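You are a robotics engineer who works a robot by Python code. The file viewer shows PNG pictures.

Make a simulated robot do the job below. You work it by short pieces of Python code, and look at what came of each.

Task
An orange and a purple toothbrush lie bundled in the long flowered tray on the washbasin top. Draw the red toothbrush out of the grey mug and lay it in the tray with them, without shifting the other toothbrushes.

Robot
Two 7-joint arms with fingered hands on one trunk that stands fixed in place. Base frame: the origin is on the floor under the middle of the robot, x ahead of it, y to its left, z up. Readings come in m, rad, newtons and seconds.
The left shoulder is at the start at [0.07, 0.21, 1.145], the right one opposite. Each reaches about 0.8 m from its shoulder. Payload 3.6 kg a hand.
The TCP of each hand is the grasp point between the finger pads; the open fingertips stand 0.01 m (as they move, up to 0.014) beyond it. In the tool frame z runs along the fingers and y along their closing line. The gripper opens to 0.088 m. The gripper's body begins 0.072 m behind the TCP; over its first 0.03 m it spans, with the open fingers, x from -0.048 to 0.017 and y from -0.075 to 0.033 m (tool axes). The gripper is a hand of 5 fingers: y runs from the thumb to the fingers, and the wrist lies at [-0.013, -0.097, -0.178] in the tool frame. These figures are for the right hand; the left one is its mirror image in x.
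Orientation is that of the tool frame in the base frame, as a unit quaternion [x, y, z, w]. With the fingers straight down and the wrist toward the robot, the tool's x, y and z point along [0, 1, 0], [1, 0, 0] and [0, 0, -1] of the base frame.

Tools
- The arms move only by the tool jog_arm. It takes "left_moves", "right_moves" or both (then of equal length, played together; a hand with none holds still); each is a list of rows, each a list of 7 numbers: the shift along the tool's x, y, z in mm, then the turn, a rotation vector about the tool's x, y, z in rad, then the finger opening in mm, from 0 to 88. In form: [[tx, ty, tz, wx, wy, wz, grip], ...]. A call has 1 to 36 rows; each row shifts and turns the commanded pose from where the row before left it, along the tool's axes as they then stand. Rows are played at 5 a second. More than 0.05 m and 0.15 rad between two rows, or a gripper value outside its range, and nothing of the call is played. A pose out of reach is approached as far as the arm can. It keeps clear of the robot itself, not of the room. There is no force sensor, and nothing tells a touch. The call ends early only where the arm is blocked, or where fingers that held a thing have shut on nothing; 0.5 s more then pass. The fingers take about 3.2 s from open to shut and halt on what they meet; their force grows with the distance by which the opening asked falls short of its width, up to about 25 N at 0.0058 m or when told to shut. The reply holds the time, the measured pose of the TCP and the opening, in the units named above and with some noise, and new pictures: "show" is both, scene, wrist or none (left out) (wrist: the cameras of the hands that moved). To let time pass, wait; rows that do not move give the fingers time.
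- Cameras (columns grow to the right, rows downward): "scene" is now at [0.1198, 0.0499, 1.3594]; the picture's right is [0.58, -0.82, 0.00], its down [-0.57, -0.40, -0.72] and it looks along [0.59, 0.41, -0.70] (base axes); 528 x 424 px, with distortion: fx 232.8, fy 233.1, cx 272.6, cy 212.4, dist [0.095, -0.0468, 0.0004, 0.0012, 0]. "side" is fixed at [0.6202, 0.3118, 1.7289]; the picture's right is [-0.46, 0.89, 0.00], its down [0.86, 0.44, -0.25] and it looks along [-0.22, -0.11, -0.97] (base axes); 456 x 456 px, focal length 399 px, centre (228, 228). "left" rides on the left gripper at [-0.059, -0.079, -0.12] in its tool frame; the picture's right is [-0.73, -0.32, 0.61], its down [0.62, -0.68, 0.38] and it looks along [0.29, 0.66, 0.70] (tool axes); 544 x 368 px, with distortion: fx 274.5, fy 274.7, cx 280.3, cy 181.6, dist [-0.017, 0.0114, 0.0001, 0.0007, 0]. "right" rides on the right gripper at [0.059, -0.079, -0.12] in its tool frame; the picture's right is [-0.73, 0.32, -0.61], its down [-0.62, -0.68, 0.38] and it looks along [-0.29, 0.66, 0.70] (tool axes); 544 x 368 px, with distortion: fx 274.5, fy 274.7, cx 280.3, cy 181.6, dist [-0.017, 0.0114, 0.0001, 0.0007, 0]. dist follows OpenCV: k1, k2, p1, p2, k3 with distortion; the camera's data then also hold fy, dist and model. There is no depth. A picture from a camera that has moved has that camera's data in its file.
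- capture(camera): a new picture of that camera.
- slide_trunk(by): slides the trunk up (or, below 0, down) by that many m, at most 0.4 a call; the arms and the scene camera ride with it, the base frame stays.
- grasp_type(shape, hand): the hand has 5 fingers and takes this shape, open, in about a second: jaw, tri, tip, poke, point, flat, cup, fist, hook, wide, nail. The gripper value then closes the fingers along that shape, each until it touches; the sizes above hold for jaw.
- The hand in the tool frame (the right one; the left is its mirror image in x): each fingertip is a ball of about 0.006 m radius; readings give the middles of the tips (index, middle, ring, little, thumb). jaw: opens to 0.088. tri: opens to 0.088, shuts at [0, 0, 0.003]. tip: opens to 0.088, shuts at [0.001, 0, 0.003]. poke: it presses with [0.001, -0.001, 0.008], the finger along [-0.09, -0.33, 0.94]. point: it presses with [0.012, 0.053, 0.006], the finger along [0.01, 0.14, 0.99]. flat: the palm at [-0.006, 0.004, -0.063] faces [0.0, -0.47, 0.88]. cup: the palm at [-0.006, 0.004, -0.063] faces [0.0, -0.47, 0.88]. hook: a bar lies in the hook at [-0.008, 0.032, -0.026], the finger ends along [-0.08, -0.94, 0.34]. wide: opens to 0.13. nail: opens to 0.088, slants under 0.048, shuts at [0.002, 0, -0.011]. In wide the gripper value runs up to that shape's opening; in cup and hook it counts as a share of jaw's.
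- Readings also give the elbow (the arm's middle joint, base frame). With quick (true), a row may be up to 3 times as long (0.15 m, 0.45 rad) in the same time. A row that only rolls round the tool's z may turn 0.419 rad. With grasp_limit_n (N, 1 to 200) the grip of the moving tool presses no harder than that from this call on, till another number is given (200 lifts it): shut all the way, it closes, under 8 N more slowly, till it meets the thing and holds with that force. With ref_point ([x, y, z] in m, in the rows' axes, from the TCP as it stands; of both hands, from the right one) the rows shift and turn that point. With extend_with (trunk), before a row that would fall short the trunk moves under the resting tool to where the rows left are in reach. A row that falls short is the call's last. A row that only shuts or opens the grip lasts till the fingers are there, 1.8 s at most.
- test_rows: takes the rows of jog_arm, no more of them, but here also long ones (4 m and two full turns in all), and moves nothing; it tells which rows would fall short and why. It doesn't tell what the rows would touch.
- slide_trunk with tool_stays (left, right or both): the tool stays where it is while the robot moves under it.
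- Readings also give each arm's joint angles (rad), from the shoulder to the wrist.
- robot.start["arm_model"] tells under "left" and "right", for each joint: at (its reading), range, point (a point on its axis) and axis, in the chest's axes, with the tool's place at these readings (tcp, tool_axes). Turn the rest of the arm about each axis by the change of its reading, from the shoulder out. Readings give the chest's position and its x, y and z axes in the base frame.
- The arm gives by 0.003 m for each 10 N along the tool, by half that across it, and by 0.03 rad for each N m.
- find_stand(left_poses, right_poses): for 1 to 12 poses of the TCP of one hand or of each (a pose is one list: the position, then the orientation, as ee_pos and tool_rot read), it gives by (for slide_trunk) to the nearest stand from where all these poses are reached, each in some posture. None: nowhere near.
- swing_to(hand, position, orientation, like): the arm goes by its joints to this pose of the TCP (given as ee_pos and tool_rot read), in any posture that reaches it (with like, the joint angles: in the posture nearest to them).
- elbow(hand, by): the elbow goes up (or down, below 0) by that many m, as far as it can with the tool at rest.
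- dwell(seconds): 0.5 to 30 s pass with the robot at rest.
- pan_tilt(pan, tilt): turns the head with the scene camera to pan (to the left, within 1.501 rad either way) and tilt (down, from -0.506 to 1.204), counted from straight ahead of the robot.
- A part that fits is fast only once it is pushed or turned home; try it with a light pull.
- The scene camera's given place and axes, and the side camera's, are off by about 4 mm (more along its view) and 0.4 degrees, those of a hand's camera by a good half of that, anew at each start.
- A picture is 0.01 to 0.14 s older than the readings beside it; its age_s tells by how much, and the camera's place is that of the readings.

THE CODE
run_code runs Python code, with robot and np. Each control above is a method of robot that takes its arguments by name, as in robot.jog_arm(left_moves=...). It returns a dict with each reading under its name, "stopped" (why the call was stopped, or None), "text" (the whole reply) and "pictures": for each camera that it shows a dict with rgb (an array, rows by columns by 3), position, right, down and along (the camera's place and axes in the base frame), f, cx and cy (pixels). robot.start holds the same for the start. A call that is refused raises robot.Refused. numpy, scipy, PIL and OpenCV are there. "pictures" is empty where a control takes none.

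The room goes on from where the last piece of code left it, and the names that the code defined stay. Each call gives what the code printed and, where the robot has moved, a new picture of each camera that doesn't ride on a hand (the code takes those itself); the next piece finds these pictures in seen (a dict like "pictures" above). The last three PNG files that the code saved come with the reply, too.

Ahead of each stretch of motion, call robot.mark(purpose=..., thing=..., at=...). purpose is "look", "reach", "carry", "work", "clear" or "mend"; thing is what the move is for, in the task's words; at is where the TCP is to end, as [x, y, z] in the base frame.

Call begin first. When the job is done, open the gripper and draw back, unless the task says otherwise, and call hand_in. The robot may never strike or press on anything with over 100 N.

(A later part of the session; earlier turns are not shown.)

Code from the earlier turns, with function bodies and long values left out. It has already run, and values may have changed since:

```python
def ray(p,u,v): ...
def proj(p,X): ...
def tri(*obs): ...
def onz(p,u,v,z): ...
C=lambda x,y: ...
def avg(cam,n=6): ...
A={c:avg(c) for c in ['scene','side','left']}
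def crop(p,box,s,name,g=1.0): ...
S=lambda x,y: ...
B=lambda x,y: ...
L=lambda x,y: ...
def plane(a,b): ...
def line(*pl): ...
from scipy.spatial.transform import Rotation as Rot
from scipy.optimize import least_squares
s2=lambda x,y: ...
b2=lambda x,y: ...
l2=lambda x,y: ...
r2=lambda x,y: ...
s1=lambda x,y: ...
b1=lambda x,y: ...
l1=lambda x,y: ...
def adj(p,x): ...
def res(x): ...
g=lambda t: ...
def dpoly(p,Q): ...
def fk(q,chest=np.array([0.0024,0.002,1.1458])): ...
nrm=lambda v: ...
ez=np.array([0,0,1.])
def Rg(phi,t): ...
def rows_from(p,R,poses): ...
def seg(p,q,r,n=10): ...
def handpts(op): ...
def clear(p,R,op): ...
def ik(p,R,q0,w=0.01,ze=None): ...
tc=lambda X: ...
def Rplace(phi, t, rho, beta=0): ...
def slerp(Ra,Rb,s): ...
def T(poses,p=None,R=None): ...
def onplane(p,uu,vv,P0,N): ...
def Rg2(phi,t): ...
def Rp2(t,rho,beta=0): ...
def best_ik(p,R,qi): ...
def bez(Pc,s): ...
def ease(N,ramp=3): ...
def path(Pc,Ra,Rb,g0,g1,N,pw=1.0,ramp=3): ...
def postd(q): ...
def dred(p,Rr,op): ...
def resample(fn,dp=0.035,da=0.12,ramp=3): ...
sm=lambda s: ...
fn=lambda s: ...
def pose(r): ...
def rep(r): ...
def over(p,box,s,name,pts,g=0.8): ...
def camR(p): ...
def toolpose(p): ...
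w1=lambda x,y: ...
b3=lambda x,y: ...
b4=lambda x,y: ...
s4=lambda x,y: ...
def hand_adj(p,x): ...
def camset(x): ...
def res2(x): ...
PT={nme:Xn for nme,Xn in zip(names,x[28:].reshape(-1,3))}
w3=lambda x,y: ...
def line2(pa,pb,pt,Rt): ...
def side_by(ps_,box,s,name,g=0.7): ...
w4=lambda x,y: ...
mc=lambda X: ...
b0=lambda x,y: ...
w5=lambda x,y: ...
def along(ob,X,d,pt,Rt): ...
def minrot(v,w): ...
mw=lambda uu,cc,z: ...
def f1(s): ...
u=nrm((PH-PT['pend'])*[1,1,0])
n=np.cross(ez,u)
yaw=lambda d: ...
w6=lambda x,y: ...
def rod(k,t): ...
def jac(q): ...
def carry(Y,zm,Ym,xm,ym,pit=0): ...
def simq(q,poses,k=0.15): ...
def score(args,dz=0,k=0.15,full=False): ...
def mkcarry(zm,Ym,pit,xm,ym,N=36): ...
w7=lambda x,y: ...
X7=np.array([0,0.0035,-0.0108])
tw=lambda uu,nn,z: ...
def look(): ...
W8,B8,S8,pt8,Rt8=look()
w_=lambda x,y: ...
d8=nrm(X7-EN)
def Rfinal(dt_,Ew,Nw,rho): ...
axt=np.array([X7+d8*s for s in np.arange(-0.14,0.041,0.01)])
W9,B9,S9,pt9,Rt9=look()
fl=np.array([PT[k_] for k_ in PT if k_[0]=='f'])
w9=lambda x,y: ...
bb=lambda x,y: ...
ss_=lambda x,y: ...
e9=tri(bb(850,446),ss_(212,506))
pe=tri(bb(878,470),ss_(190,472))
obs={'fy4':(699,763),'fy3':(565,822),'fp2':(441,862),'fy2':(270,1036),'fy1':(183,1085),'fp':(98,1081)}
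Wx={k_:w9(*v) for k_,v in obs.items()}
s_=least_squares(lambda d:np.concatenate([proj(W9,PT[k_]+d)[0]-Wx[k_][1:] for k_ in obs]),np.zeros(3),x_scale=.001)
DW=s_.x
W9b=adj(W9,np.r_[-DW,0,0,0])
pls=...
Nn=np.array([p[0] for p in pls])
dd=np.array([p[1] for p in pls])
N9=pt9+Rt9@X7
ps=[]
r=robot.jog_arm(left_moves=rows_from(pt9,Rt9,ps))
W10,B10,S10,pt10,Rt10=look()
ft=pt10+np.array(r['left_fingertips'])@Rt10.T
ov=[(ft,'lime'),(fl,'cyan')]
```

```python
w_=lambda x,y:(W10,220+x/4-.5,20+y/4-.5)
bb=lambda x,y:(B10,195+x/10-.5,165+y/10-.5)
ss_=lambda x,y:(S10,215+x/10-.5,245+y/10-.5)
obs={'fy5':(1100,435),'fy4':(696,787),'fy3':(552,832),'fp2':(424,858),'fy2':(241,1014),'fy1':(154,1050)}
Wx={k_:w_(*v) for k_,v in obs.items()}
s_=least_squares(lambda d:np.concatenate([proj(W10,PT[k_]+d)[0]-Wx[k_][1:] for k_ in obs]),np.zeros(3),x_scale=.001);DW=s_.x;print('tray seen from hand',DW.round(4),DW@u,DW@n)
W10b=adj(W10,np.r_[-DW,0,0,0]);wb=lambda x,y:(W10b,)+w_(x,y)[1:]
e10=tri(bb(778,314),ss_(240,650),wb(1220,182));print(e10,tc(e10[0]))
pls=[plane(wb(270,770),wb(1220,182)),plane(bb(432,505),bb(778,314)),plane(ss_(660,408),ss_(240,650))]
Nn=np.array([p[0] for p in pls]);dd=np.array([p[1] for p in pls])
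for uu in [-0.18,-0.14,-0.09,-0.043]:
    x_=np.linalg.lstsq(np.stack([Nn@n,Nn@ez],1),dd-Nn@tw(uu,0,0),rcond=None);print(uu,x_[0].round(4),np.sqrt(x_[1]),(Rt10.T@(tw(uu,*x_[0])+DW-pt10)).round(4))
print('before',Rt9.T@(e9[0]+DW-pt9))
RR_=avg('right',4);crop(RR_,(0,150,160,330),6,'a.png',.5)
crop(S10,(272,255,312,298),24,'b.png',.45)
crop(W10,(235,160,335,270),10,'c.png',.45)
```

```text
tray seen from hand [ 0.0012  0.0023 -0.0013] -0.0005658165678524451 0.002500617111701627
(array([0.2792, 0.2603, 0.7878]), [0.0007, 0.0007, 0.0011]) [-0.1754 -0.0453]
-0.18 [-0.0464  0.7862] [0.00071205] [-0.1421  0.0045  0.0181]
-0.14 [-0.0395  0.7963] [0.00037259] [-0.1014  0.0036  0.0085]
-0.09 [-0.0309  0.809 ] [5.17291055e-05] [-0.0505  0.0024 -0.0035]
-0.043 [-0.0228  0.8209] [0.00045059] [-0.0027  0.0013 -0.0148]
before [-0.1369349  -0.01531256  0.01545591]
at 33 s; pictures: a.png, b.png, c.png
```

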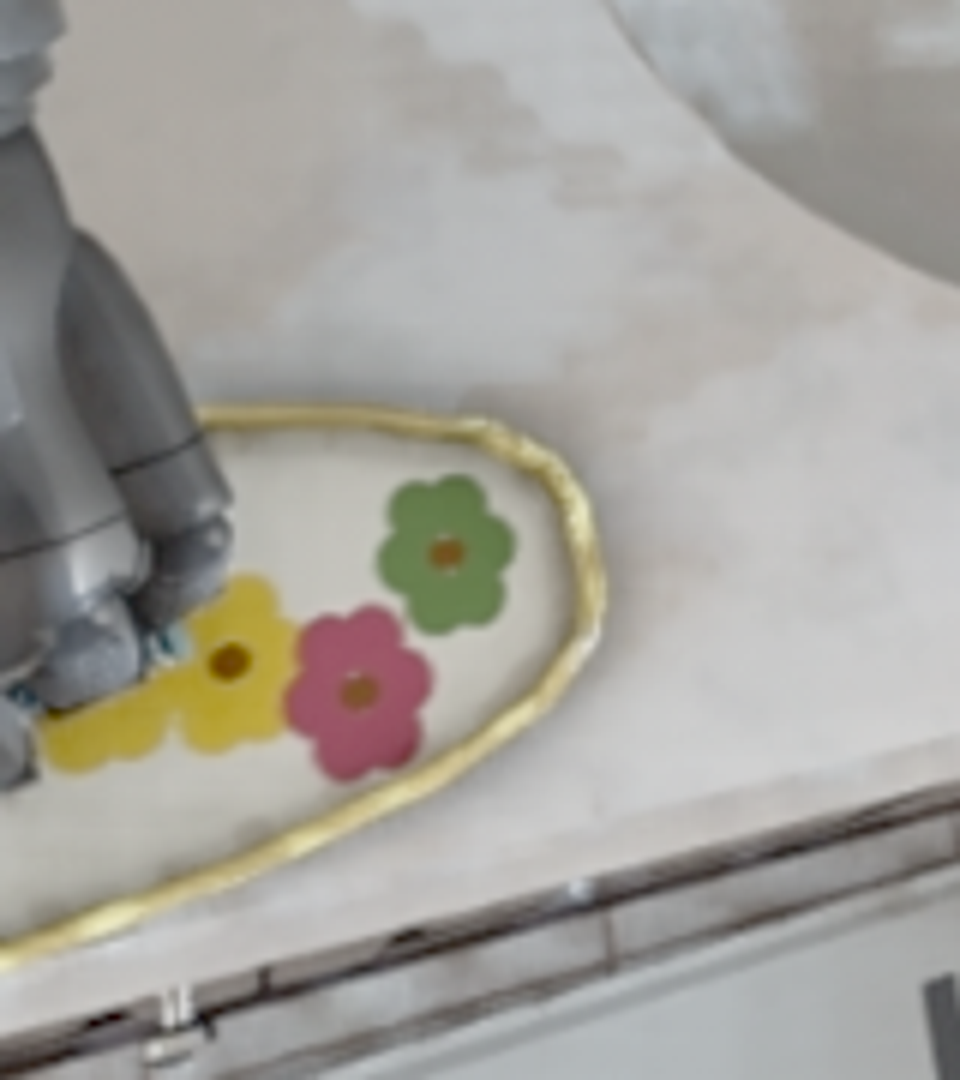

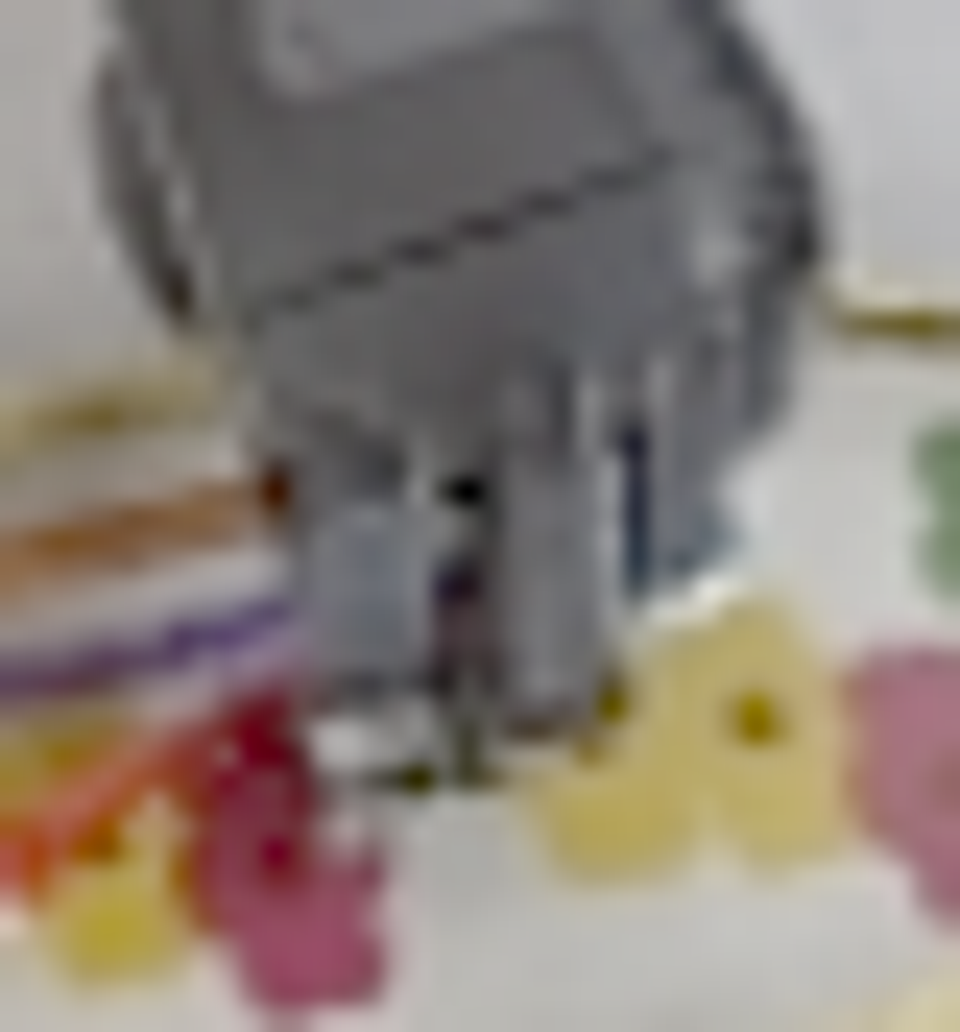

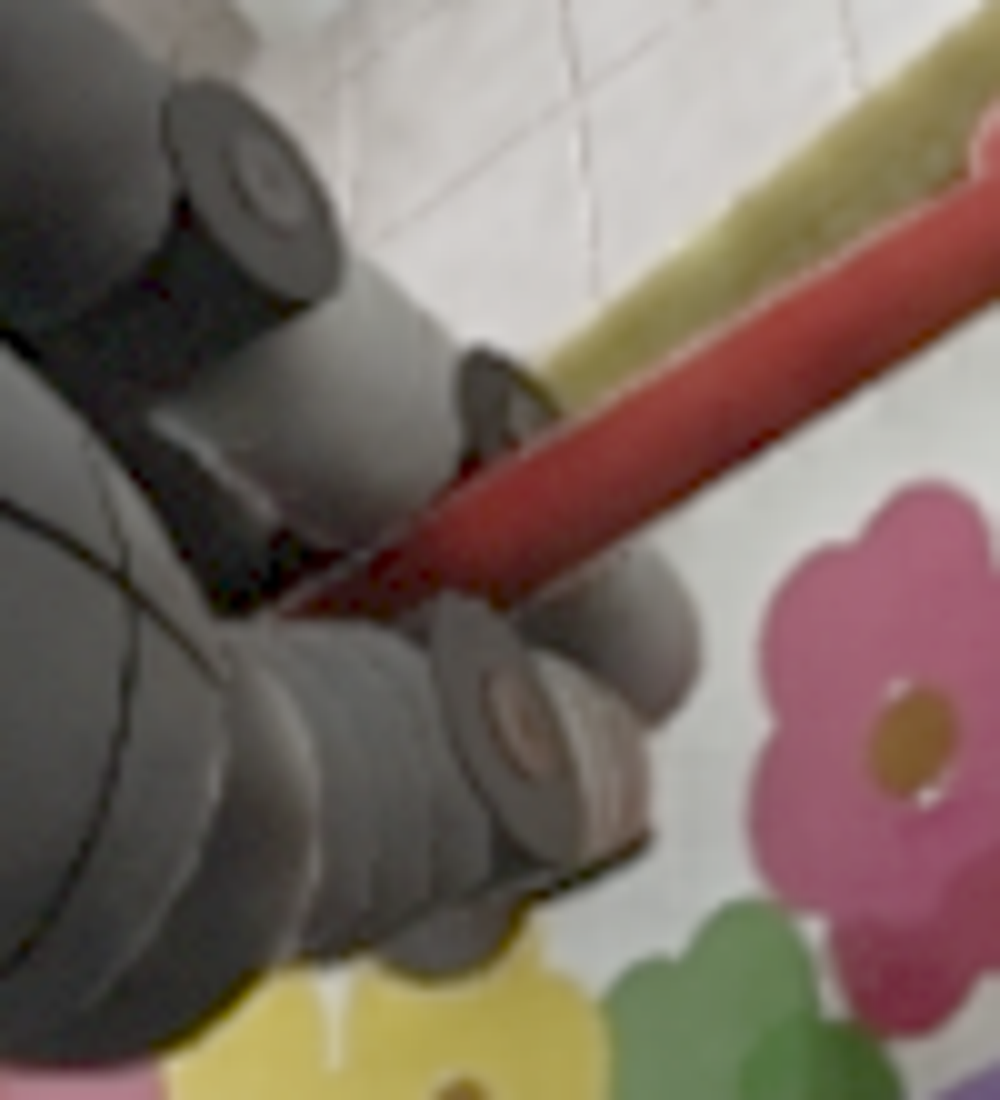

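```python
X10=np.array([0,0.0013,-0.0155]);N10=pt10+Rt10@X10;ps=[]
for s in ease(5,3):
    Rr=Rot.from_rotvec(n*np.radians(2.5*s)).as_matrix()@yaw(-8*s)@Rt10;ps.append((N10-0.0045*s*ez-0.003*u*s-Rr@X10,Rr,0))
print(T(ps,pt10,Rt10))
r=robot.jog_arm(left_moves=rows_from(pt10,Rt10,ps));rep(r)
W11,B11,S11,pt11,Rt11=look();print(pt11,pt11-ps[-1][0],tc(pt11))
ft=pt11+np.array(r['left_fingertips'])@Rt11.T;print(ft.round(4))
ov=[(ft,'lime'),(fl,'cyan')]
over(W11,(220,20,544,308),4,'a.png',ov);over(B11,(195,165,305,260),10,'b.png',ov,.7);over(S11,(215,245,320,325),10,'c.png',ov,.7)
```

```text
every row is in reach
None 34.4 [0.395, 0.1948, 0.802] [0.924, -0.36, -0.054, 0.116] 0.0 [1.351, 0.869, -1.876, 1.511, -0.761, 1.326, 1.175] [0.2828, 0.4248, 1.0912] [0.003, 0.0013, 1.1455]
[[-0.0069, 0.004, 0.004], [0.0069, -0.0042, 0.0016], [0.0205, -0.0028, -0.0551], [0.0306, -0.0044, -0.0591], [-0.0027, -0.0017, 0.003]]
[0.39606379 0.19537863 0.80208226] [0.00171119 0.00160826 0.00157605] [-0.0441 -0.0202]
[[0.3876 0.1965 0.7994]
 [0.4036 0.1934 0.7993]
 [0.4231 0.1931 0.8543]
 [0.4324 0.1881 0.8576]
 [0.3946 0.1979 0.7988]]
at 34 s; pictures: scene, side, a.png, b.png, c.png
```

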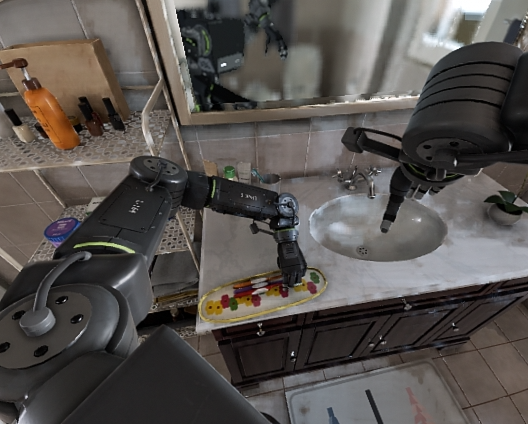

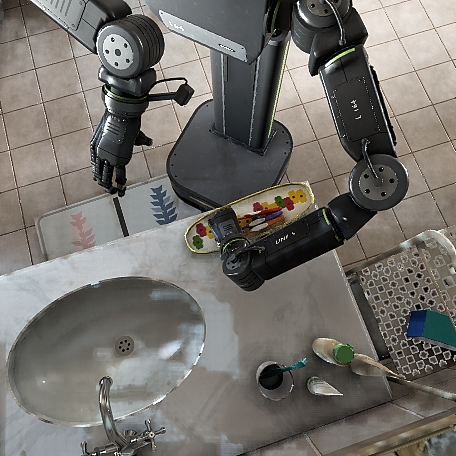

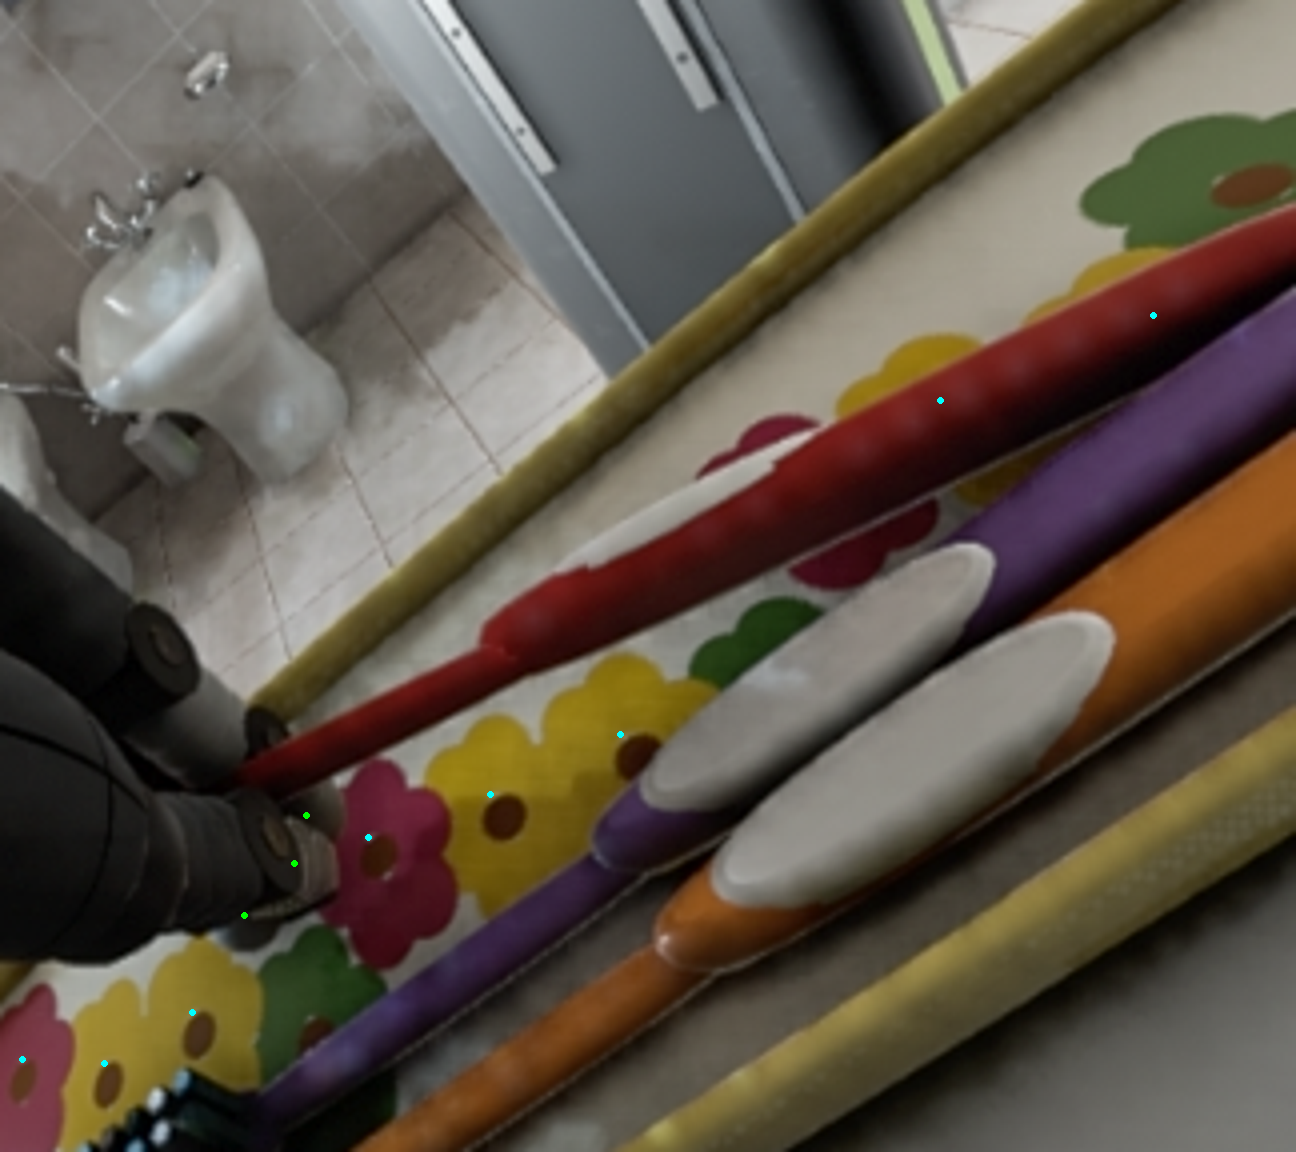

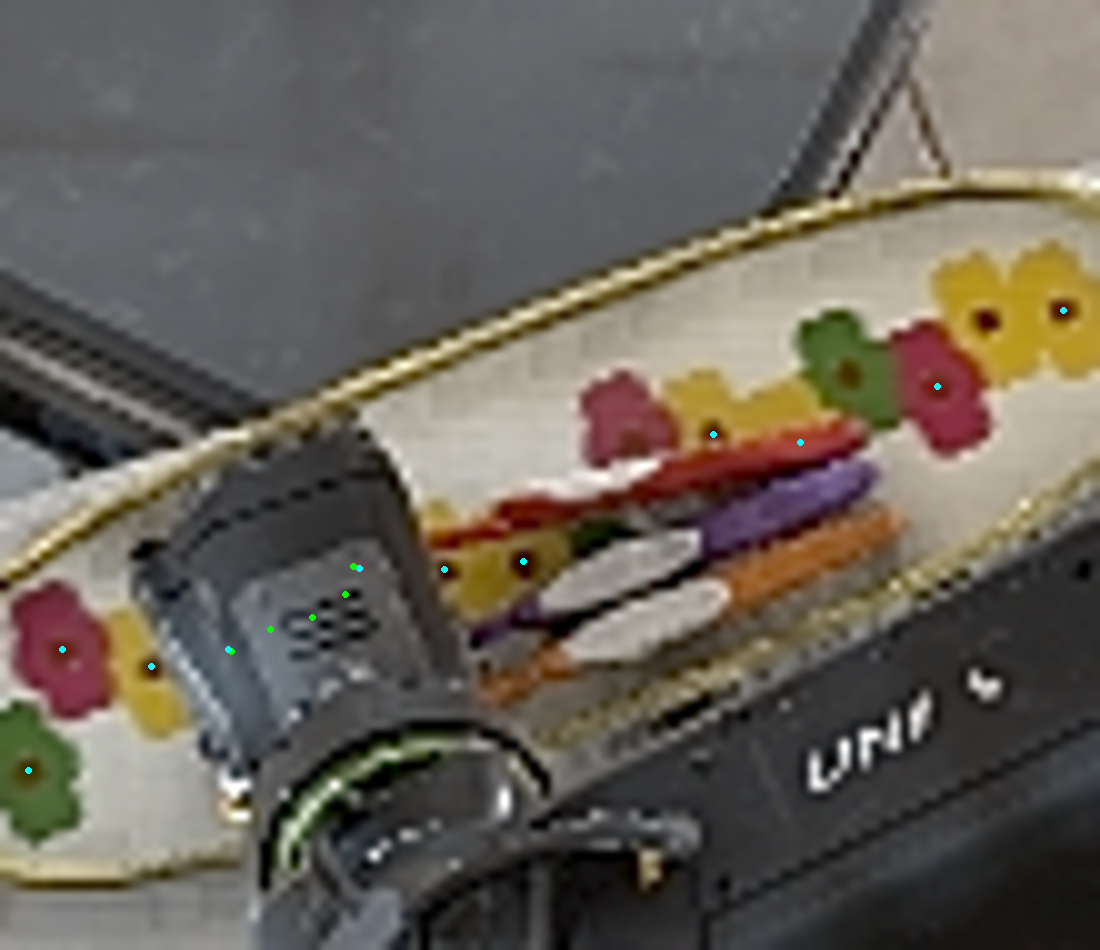

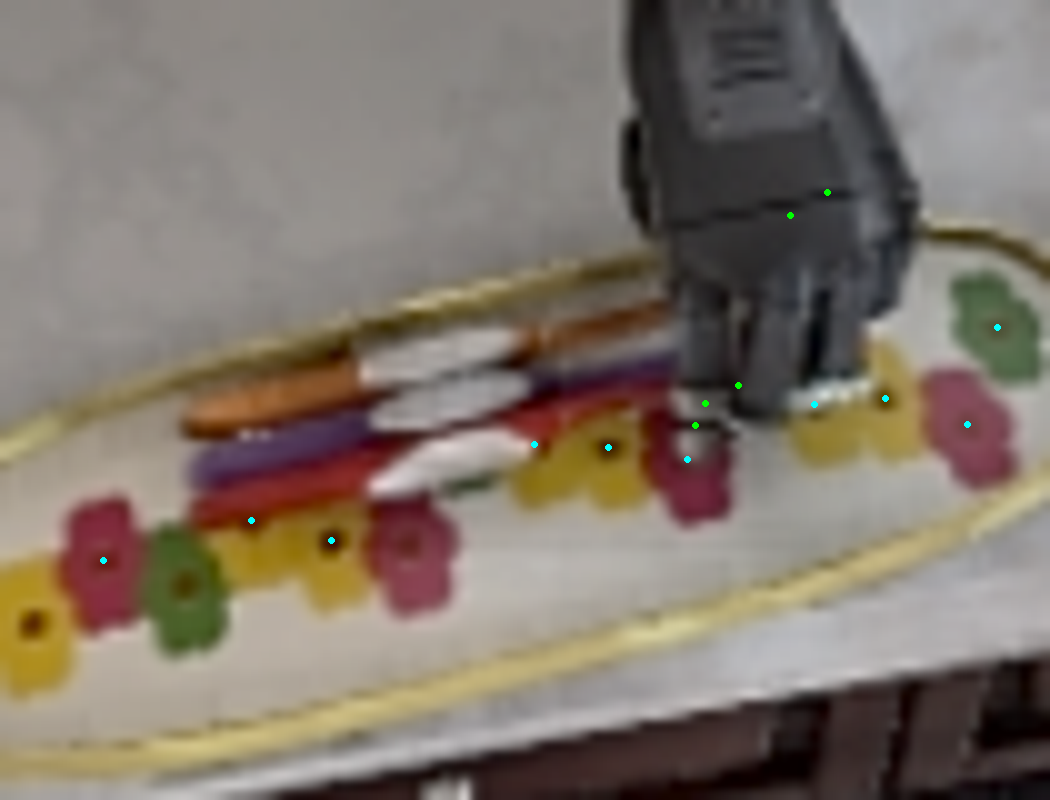

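```python
robot.mark(purpose="clear",thing="red toothbrush",at=[0.40,0.21,0.95])
ps=[(pt11+(-0.002*ez-0.0015*n)*s,Rt11,14) for s in [0.5,1,1,1]]
r=robot.jog_arm(left_moves=rows_from(pt11,Rt11,ps));rep(r)
W12,B12,S12,pt12,Rt12=look();print(pt12,tc(pt12))
ft=pt12+np.array(r['left_fingertips'])@Rt12.T;print(ft.round(4),[tc(f_) for f_ in ft])
ov=[(ft,'lime'),(fl,'cyan')]
over(W12,(220,20,544,308),4,'a.png',ov);over(B12,(195,165,305,260),10,'b.png',ov,.7);over(S12,(215,245,320,325),10,'c.png',ov,.7)
```

```text
None 35.8 [0.3947, 0.1924, 0.7974] [0.924, -0.36, -0.054, 0.116] 0.013 [1.393, 0.853, -1.951, 1.508, -0.721, 1.297, 1.147] [0.2867, 0.4255, 1.0957] [0.003, 0.0013, 1.1456]
[[-0.0079, 0.0128, 0.0032], [0.0069, 0.012, 0.0027], [0.0206, -0.0063, -0.0482], [0.0312, -0.0065, -0.0535], [0.0004, -0.0138, 0.0019]]
[0.39489273 0.19431032 0.79915591] [-0.0443 -0.0217]
[[0.3801 0.19   0.7994]
 [0.3916 0.1806 0.7995]
 [0.423  0.1933 0.8438]
 [0.4319 0.1872 0.8487]
 [0.4038 0.2036 0.7938]] [array([-0.0528, -0.0345]), array([-0.038 , -0.0343]), array([-0.022 , -0.0045]), array([-0.0113, -0.0035]), array([-0.0434, -0.0089])]
at 36 s; pictures: scene, side, a.png, b.png, c.png
```

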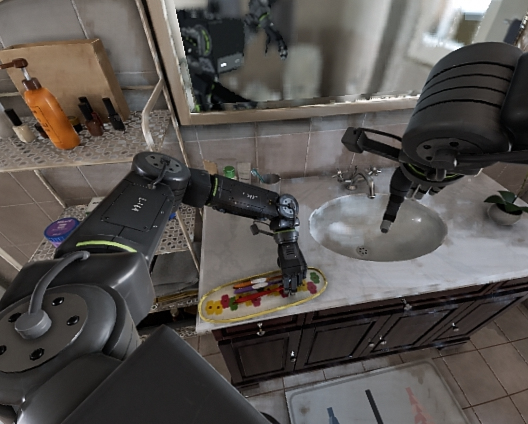

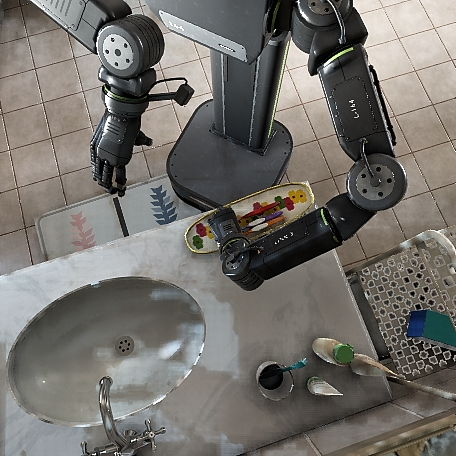

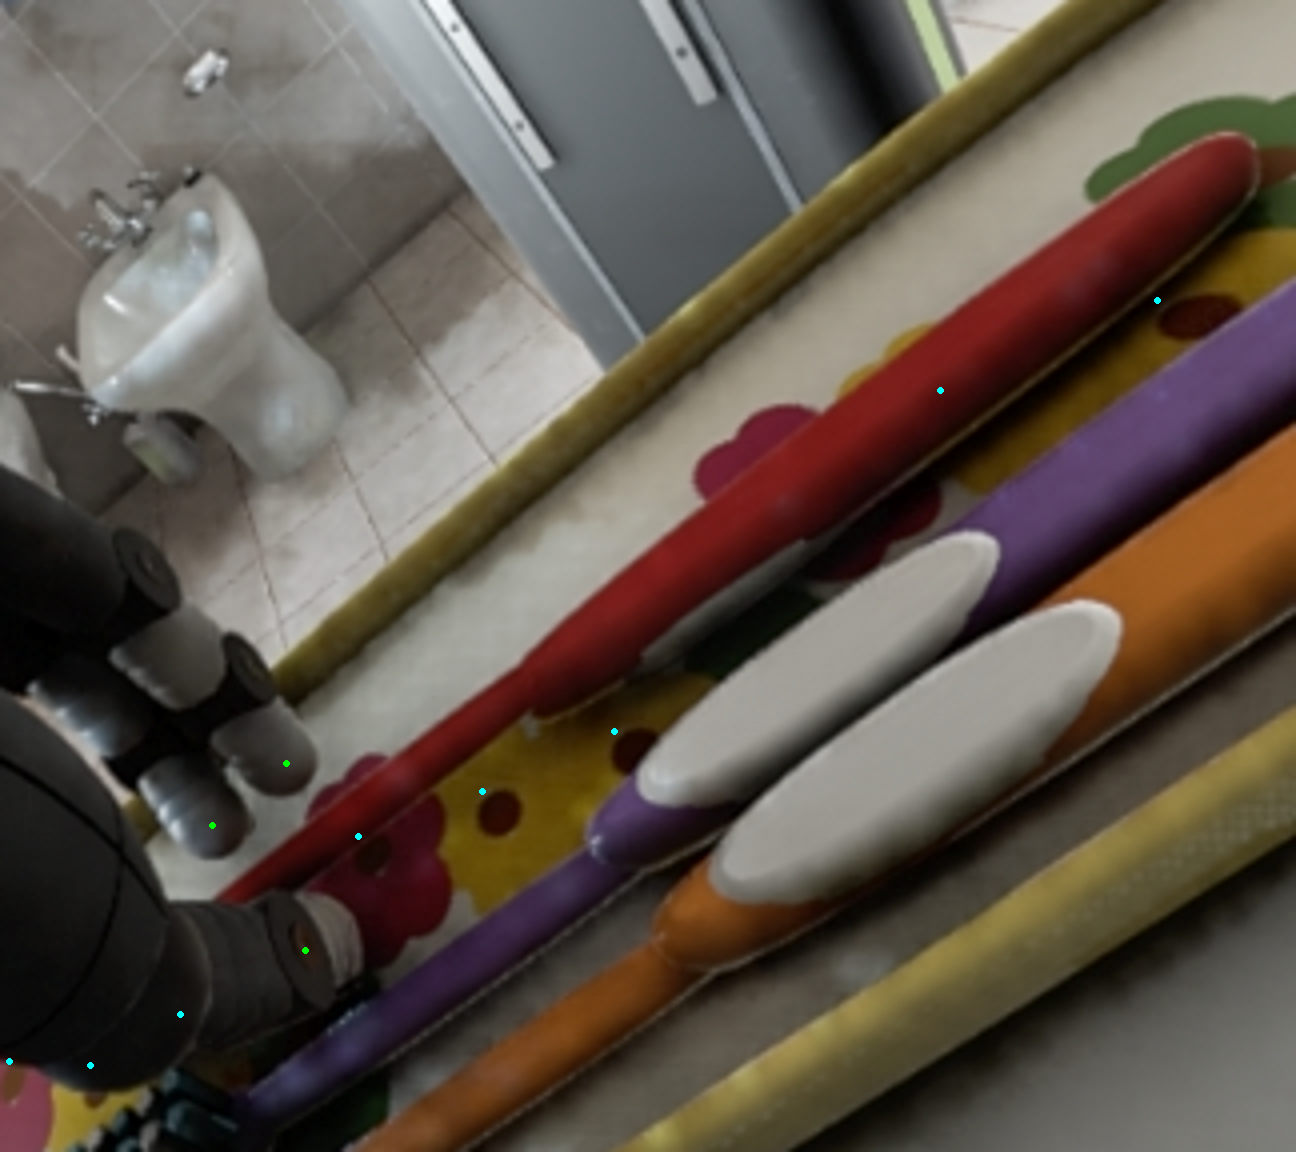

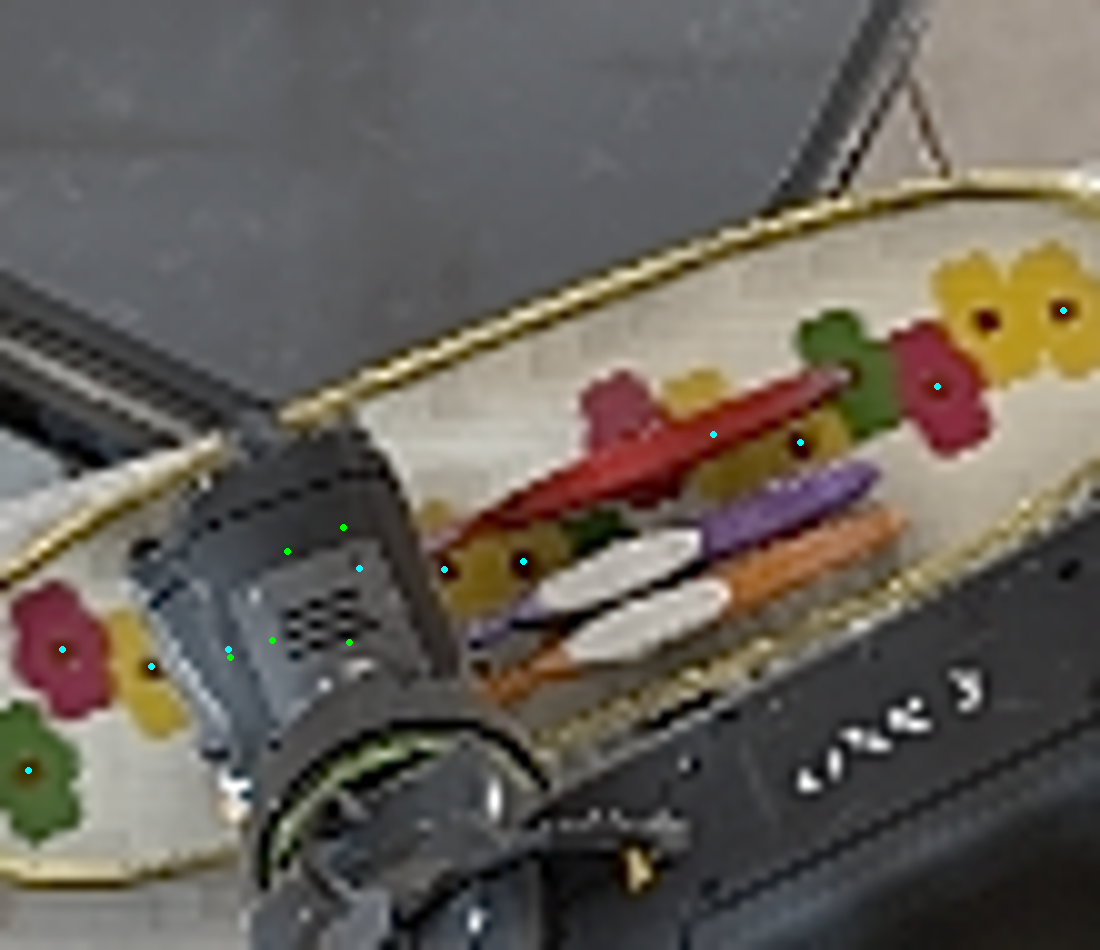

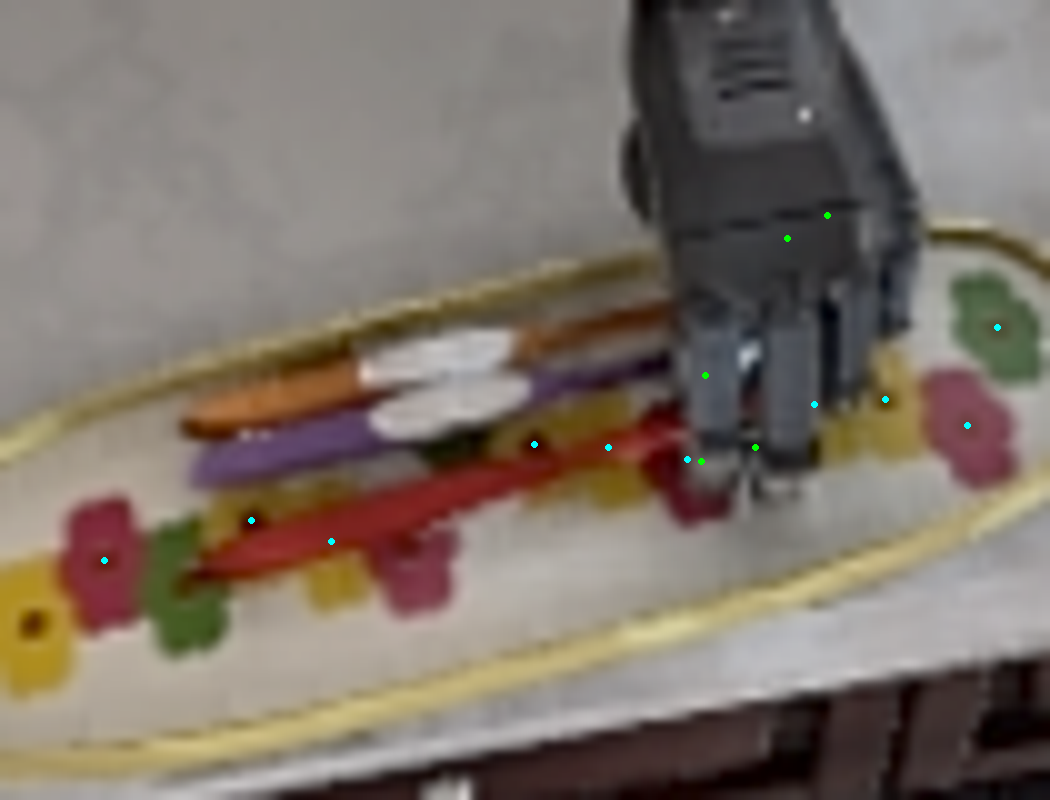

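```python
w_=lambda x,y:(W12,220+x/4-.5,20+y/4-.5)
for z in [0.795,0.798]: print('neck',z,tc(onz(*w_(250,895),z)))
ps=[]
for d_,g_ in [(0.004,14),(0.011,14),(0.022,14),(0.038,20),(0.058,30),(0.08,40),(0.102,50),(0.122,60),(0.138,70),(0.15,80),(0.157,88),(0.16,88)]:
    ps.append((pt12-Rt12[:,2]*min(d_,0.03)+max(0,d_-0.03)*ez,Rt12,g_))
Q=np.array(simq(r['left_joint angles'],ps));print(Q[-1].round(2),np.min([postd(q) for q in Q],0));res_=T(ps,pt12,Rt12);print(res_)
if not res_.startswith('every'):
    ps=[(p,Rot.from_rotvec(u*np.radians(25)*sm((i-2)/9)).as_matrix()@Rr,g_) for i,(p,Rr,g_) in enumerate(ps)]
    Q=np.array(simq(r['left_joint angles'],ps));print(Q[-1].round(2),np.min([postd(q) for q in Q],0));print(T(ps,pt12,Rt12))
```

```text
neck 0.795 [-0.0382 -0.0224]
neck 0.798 [-0.04   -0.0192]
[ 1.81  0.95 -2.04  1.68 -0.55  1.41  1.33] [0.109 0.239]
every row is in reach
at 36 s; pictures: scene, side
```

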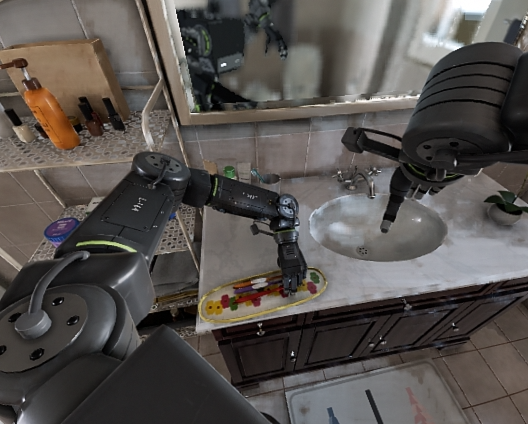

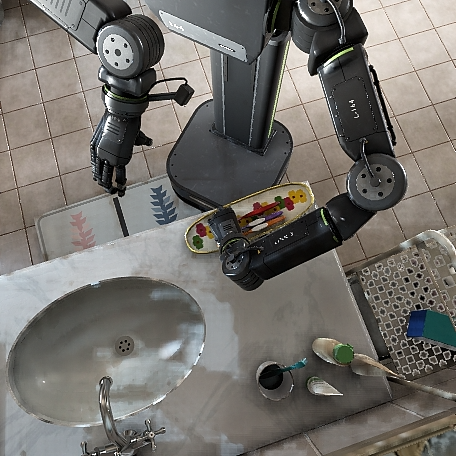

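```python
ps=[(p+0.06*n*sm((i-2)/9),Rot.from_rotvec(u*np.radians(22)*sm((i-2)/9)).as_matrix()@Rr,g_) for i,(p,Rr,g_) in enumerate(ps)]
Q=np.array(simq(r['left_joint angles'],ps));pd_=np.min([postd(q) for q in Q],0);res_=T(ps,pt12,Rt12);print(Q[-1].round(2),pd_,res_)
assert res_.startswith('every') and pd_[0]>0.1
robot.mark(purpose="clear",thing="red toothbrush",at=[float(v) for v in ps[-1][0]])
r=robot.jog_arm(left_moves=rows_from(pt12,Rt12,ps));rep(r)
W13,B13,S13,pt13,Rt13=look()
crop(S13,(192,255,335,330),8,'a.png',.85)
side_by([A['side'],B13],(178,175,322,260),5,'b.png',.85)
side_by([A['side'],B13],(245,330,400,410),5,'c.png')
```

```text
[ 1.94  0.95 -2.07  1.71 -0.86  1.41  1.44] [0.109 0.239] every row is in reach
None 38.7 [0.4376, 0.2429, 0.9589] [0.932, -0.357, 0.006, -0.065] 0.0811 [1.983, 0.937, -2.122, 1.716, -0.834, 1.414, 1.429] [0.2611, 0.4422, 1.2111] [0.003, 0.0014, 1.1456]
[[-0.0066, 0.0488, 0.0031], [0.0071, 0.0492, 0.0026], [0.0211, -0.0057, -0.0466], [0.0314, -0.0067, -0.052], [0.0006, -0.0491, 0.0014]]
at 42 s; pictures: scene, side, a.png, b.png, c.png
```

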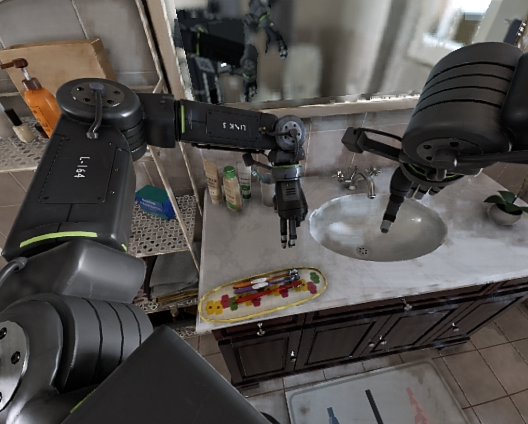

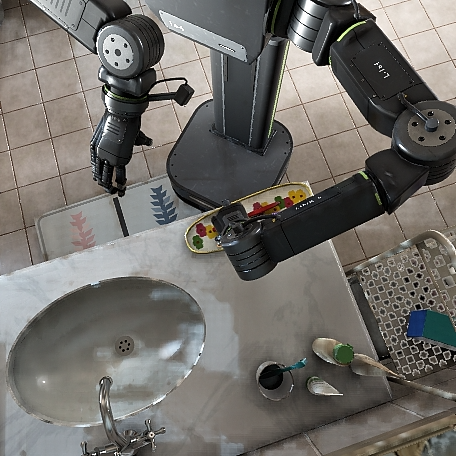

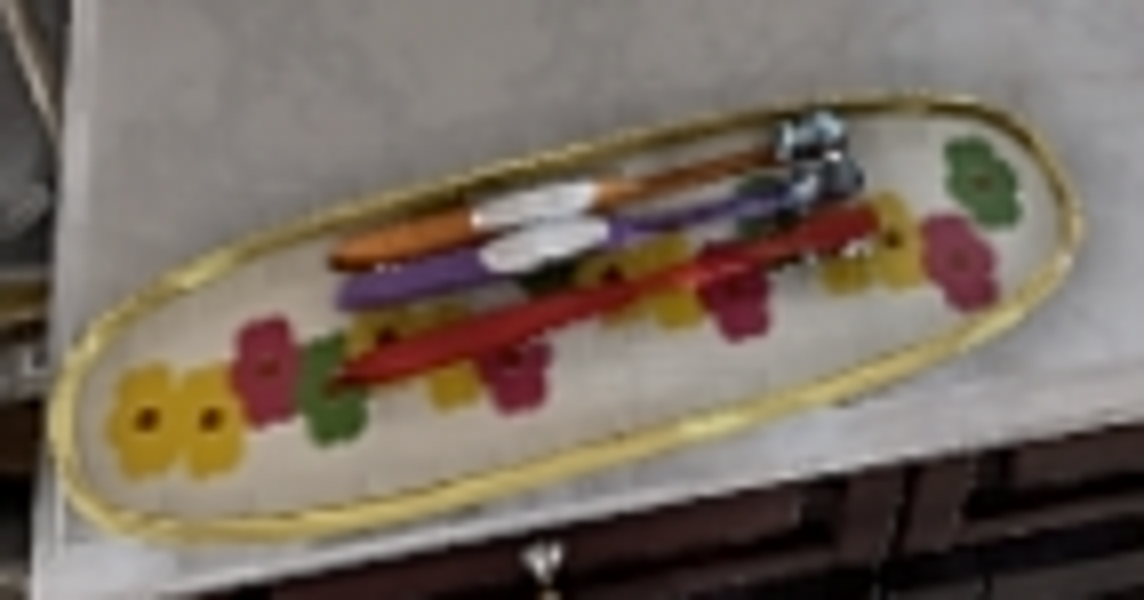

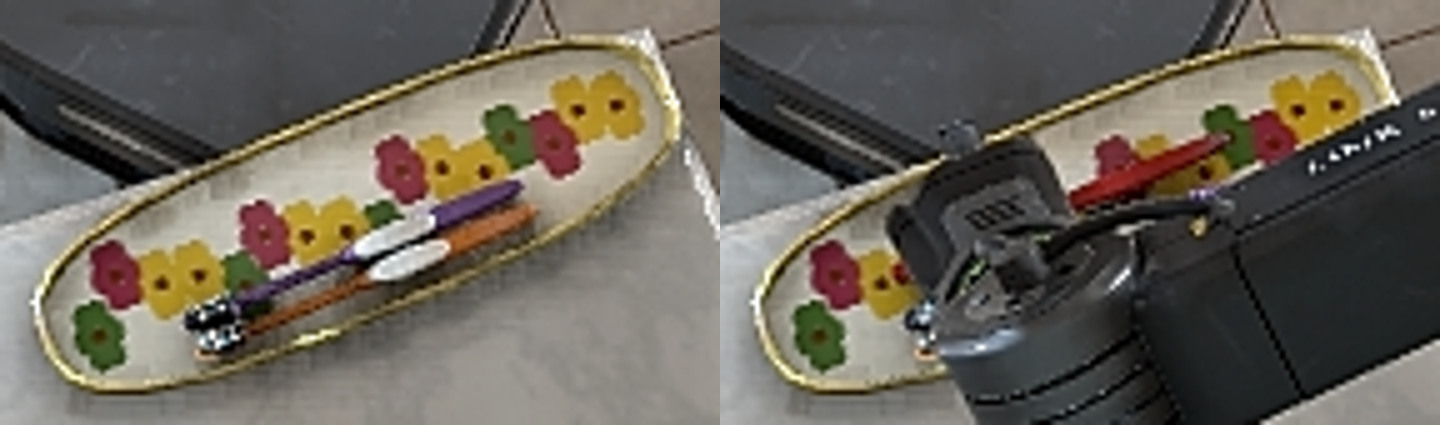

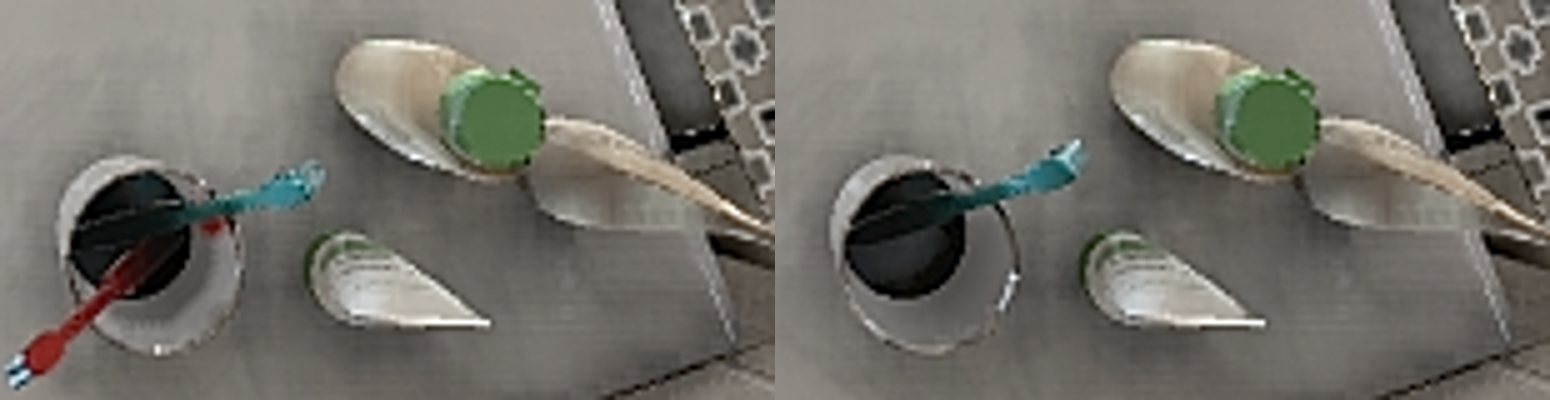

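```python
crop(W13,(244,0,544,368),3,'a.png',.8)
R13=avg('right',4);side_by([A['right'],R13],(0,205,110,315),6,'b.png',.8)
s13=lambda x,y:(S13,192+x/8-.5,255+y/8-.5)
b13=lambda x,y:(B13,178+(x-720)/5-.5,175+y/5-.5)
en=tri(s13(330,382),b13(1228,137));hd=tri(s13(877,218),b13(892,272))
print(en,tc(en[0]),hd,tc(hd[0]))
```

```text
(array([0.2852, 0.2822, 0.789 ]), [0.0009, 0.0009]) [-0.1848 -0.0246] (array([0.4251, 0.1672, 0.8017]), [0.0001, 0.0001]) [-0.0037 -0.0232]
at 45 s; pictures: a.png, b.png
```

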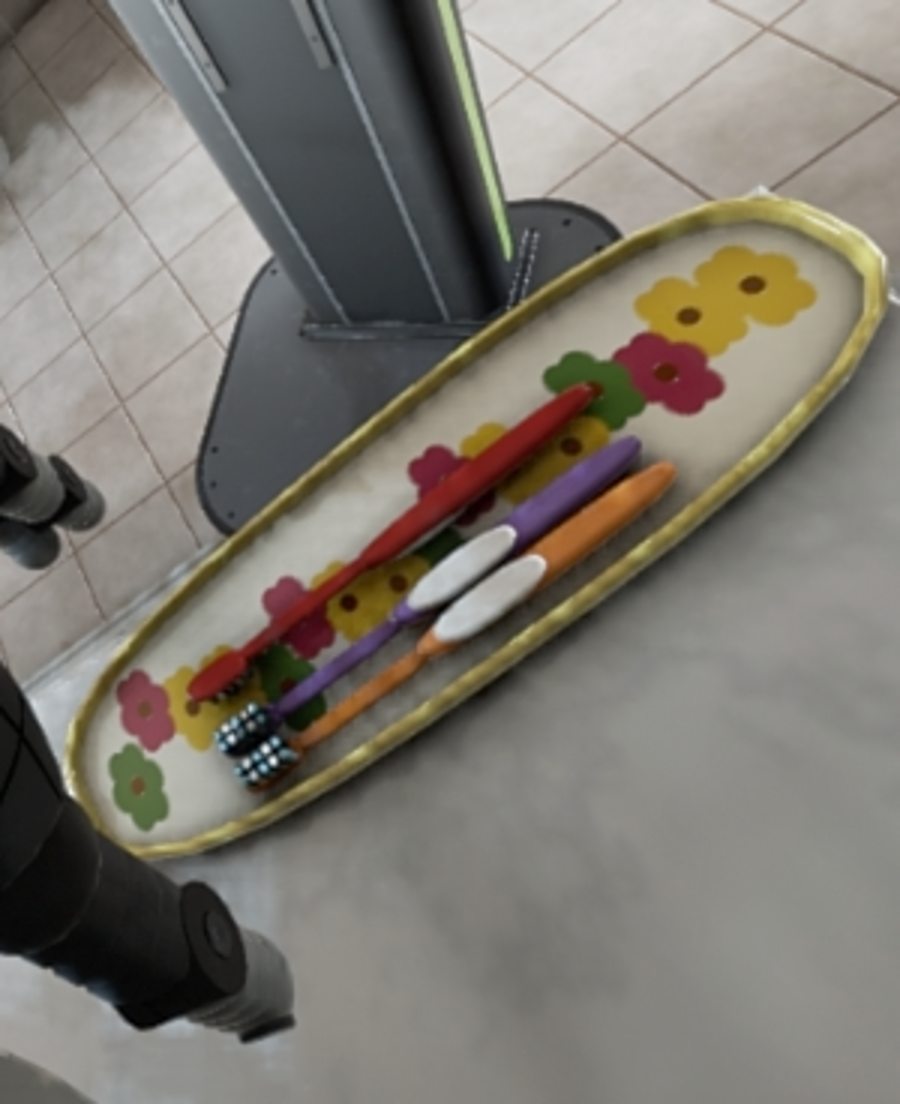

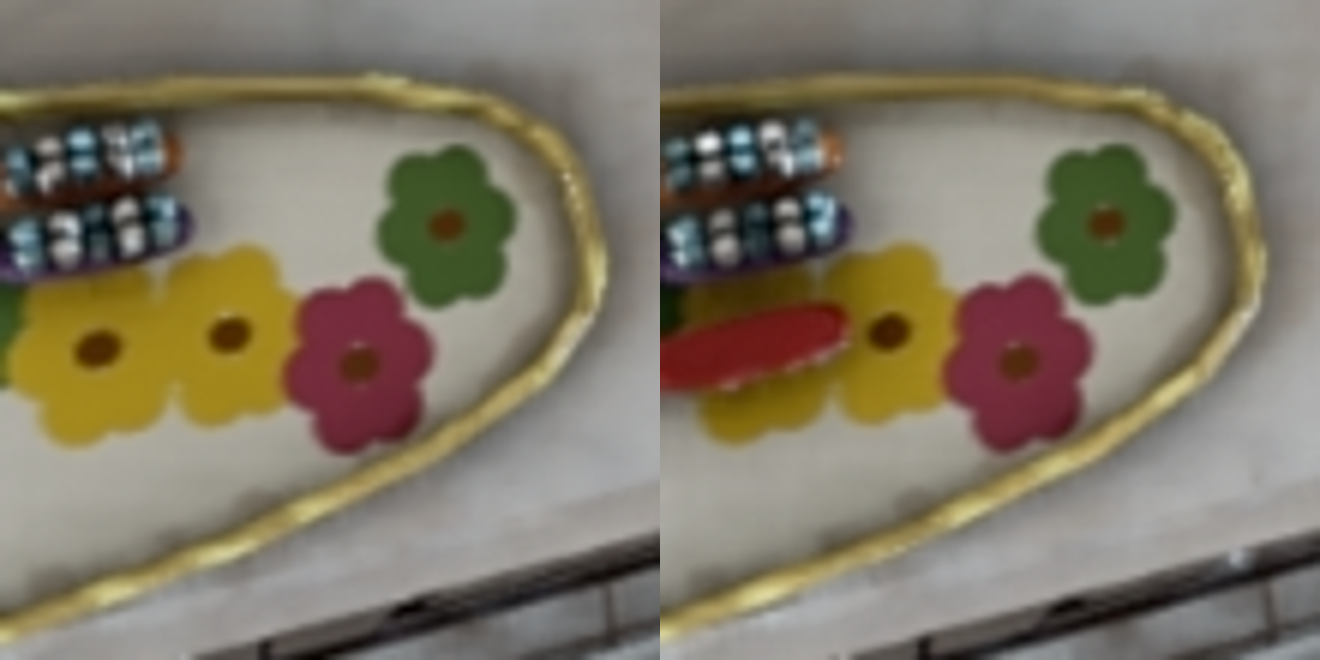

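Request:
hand_in()

```text
Handed in.
```

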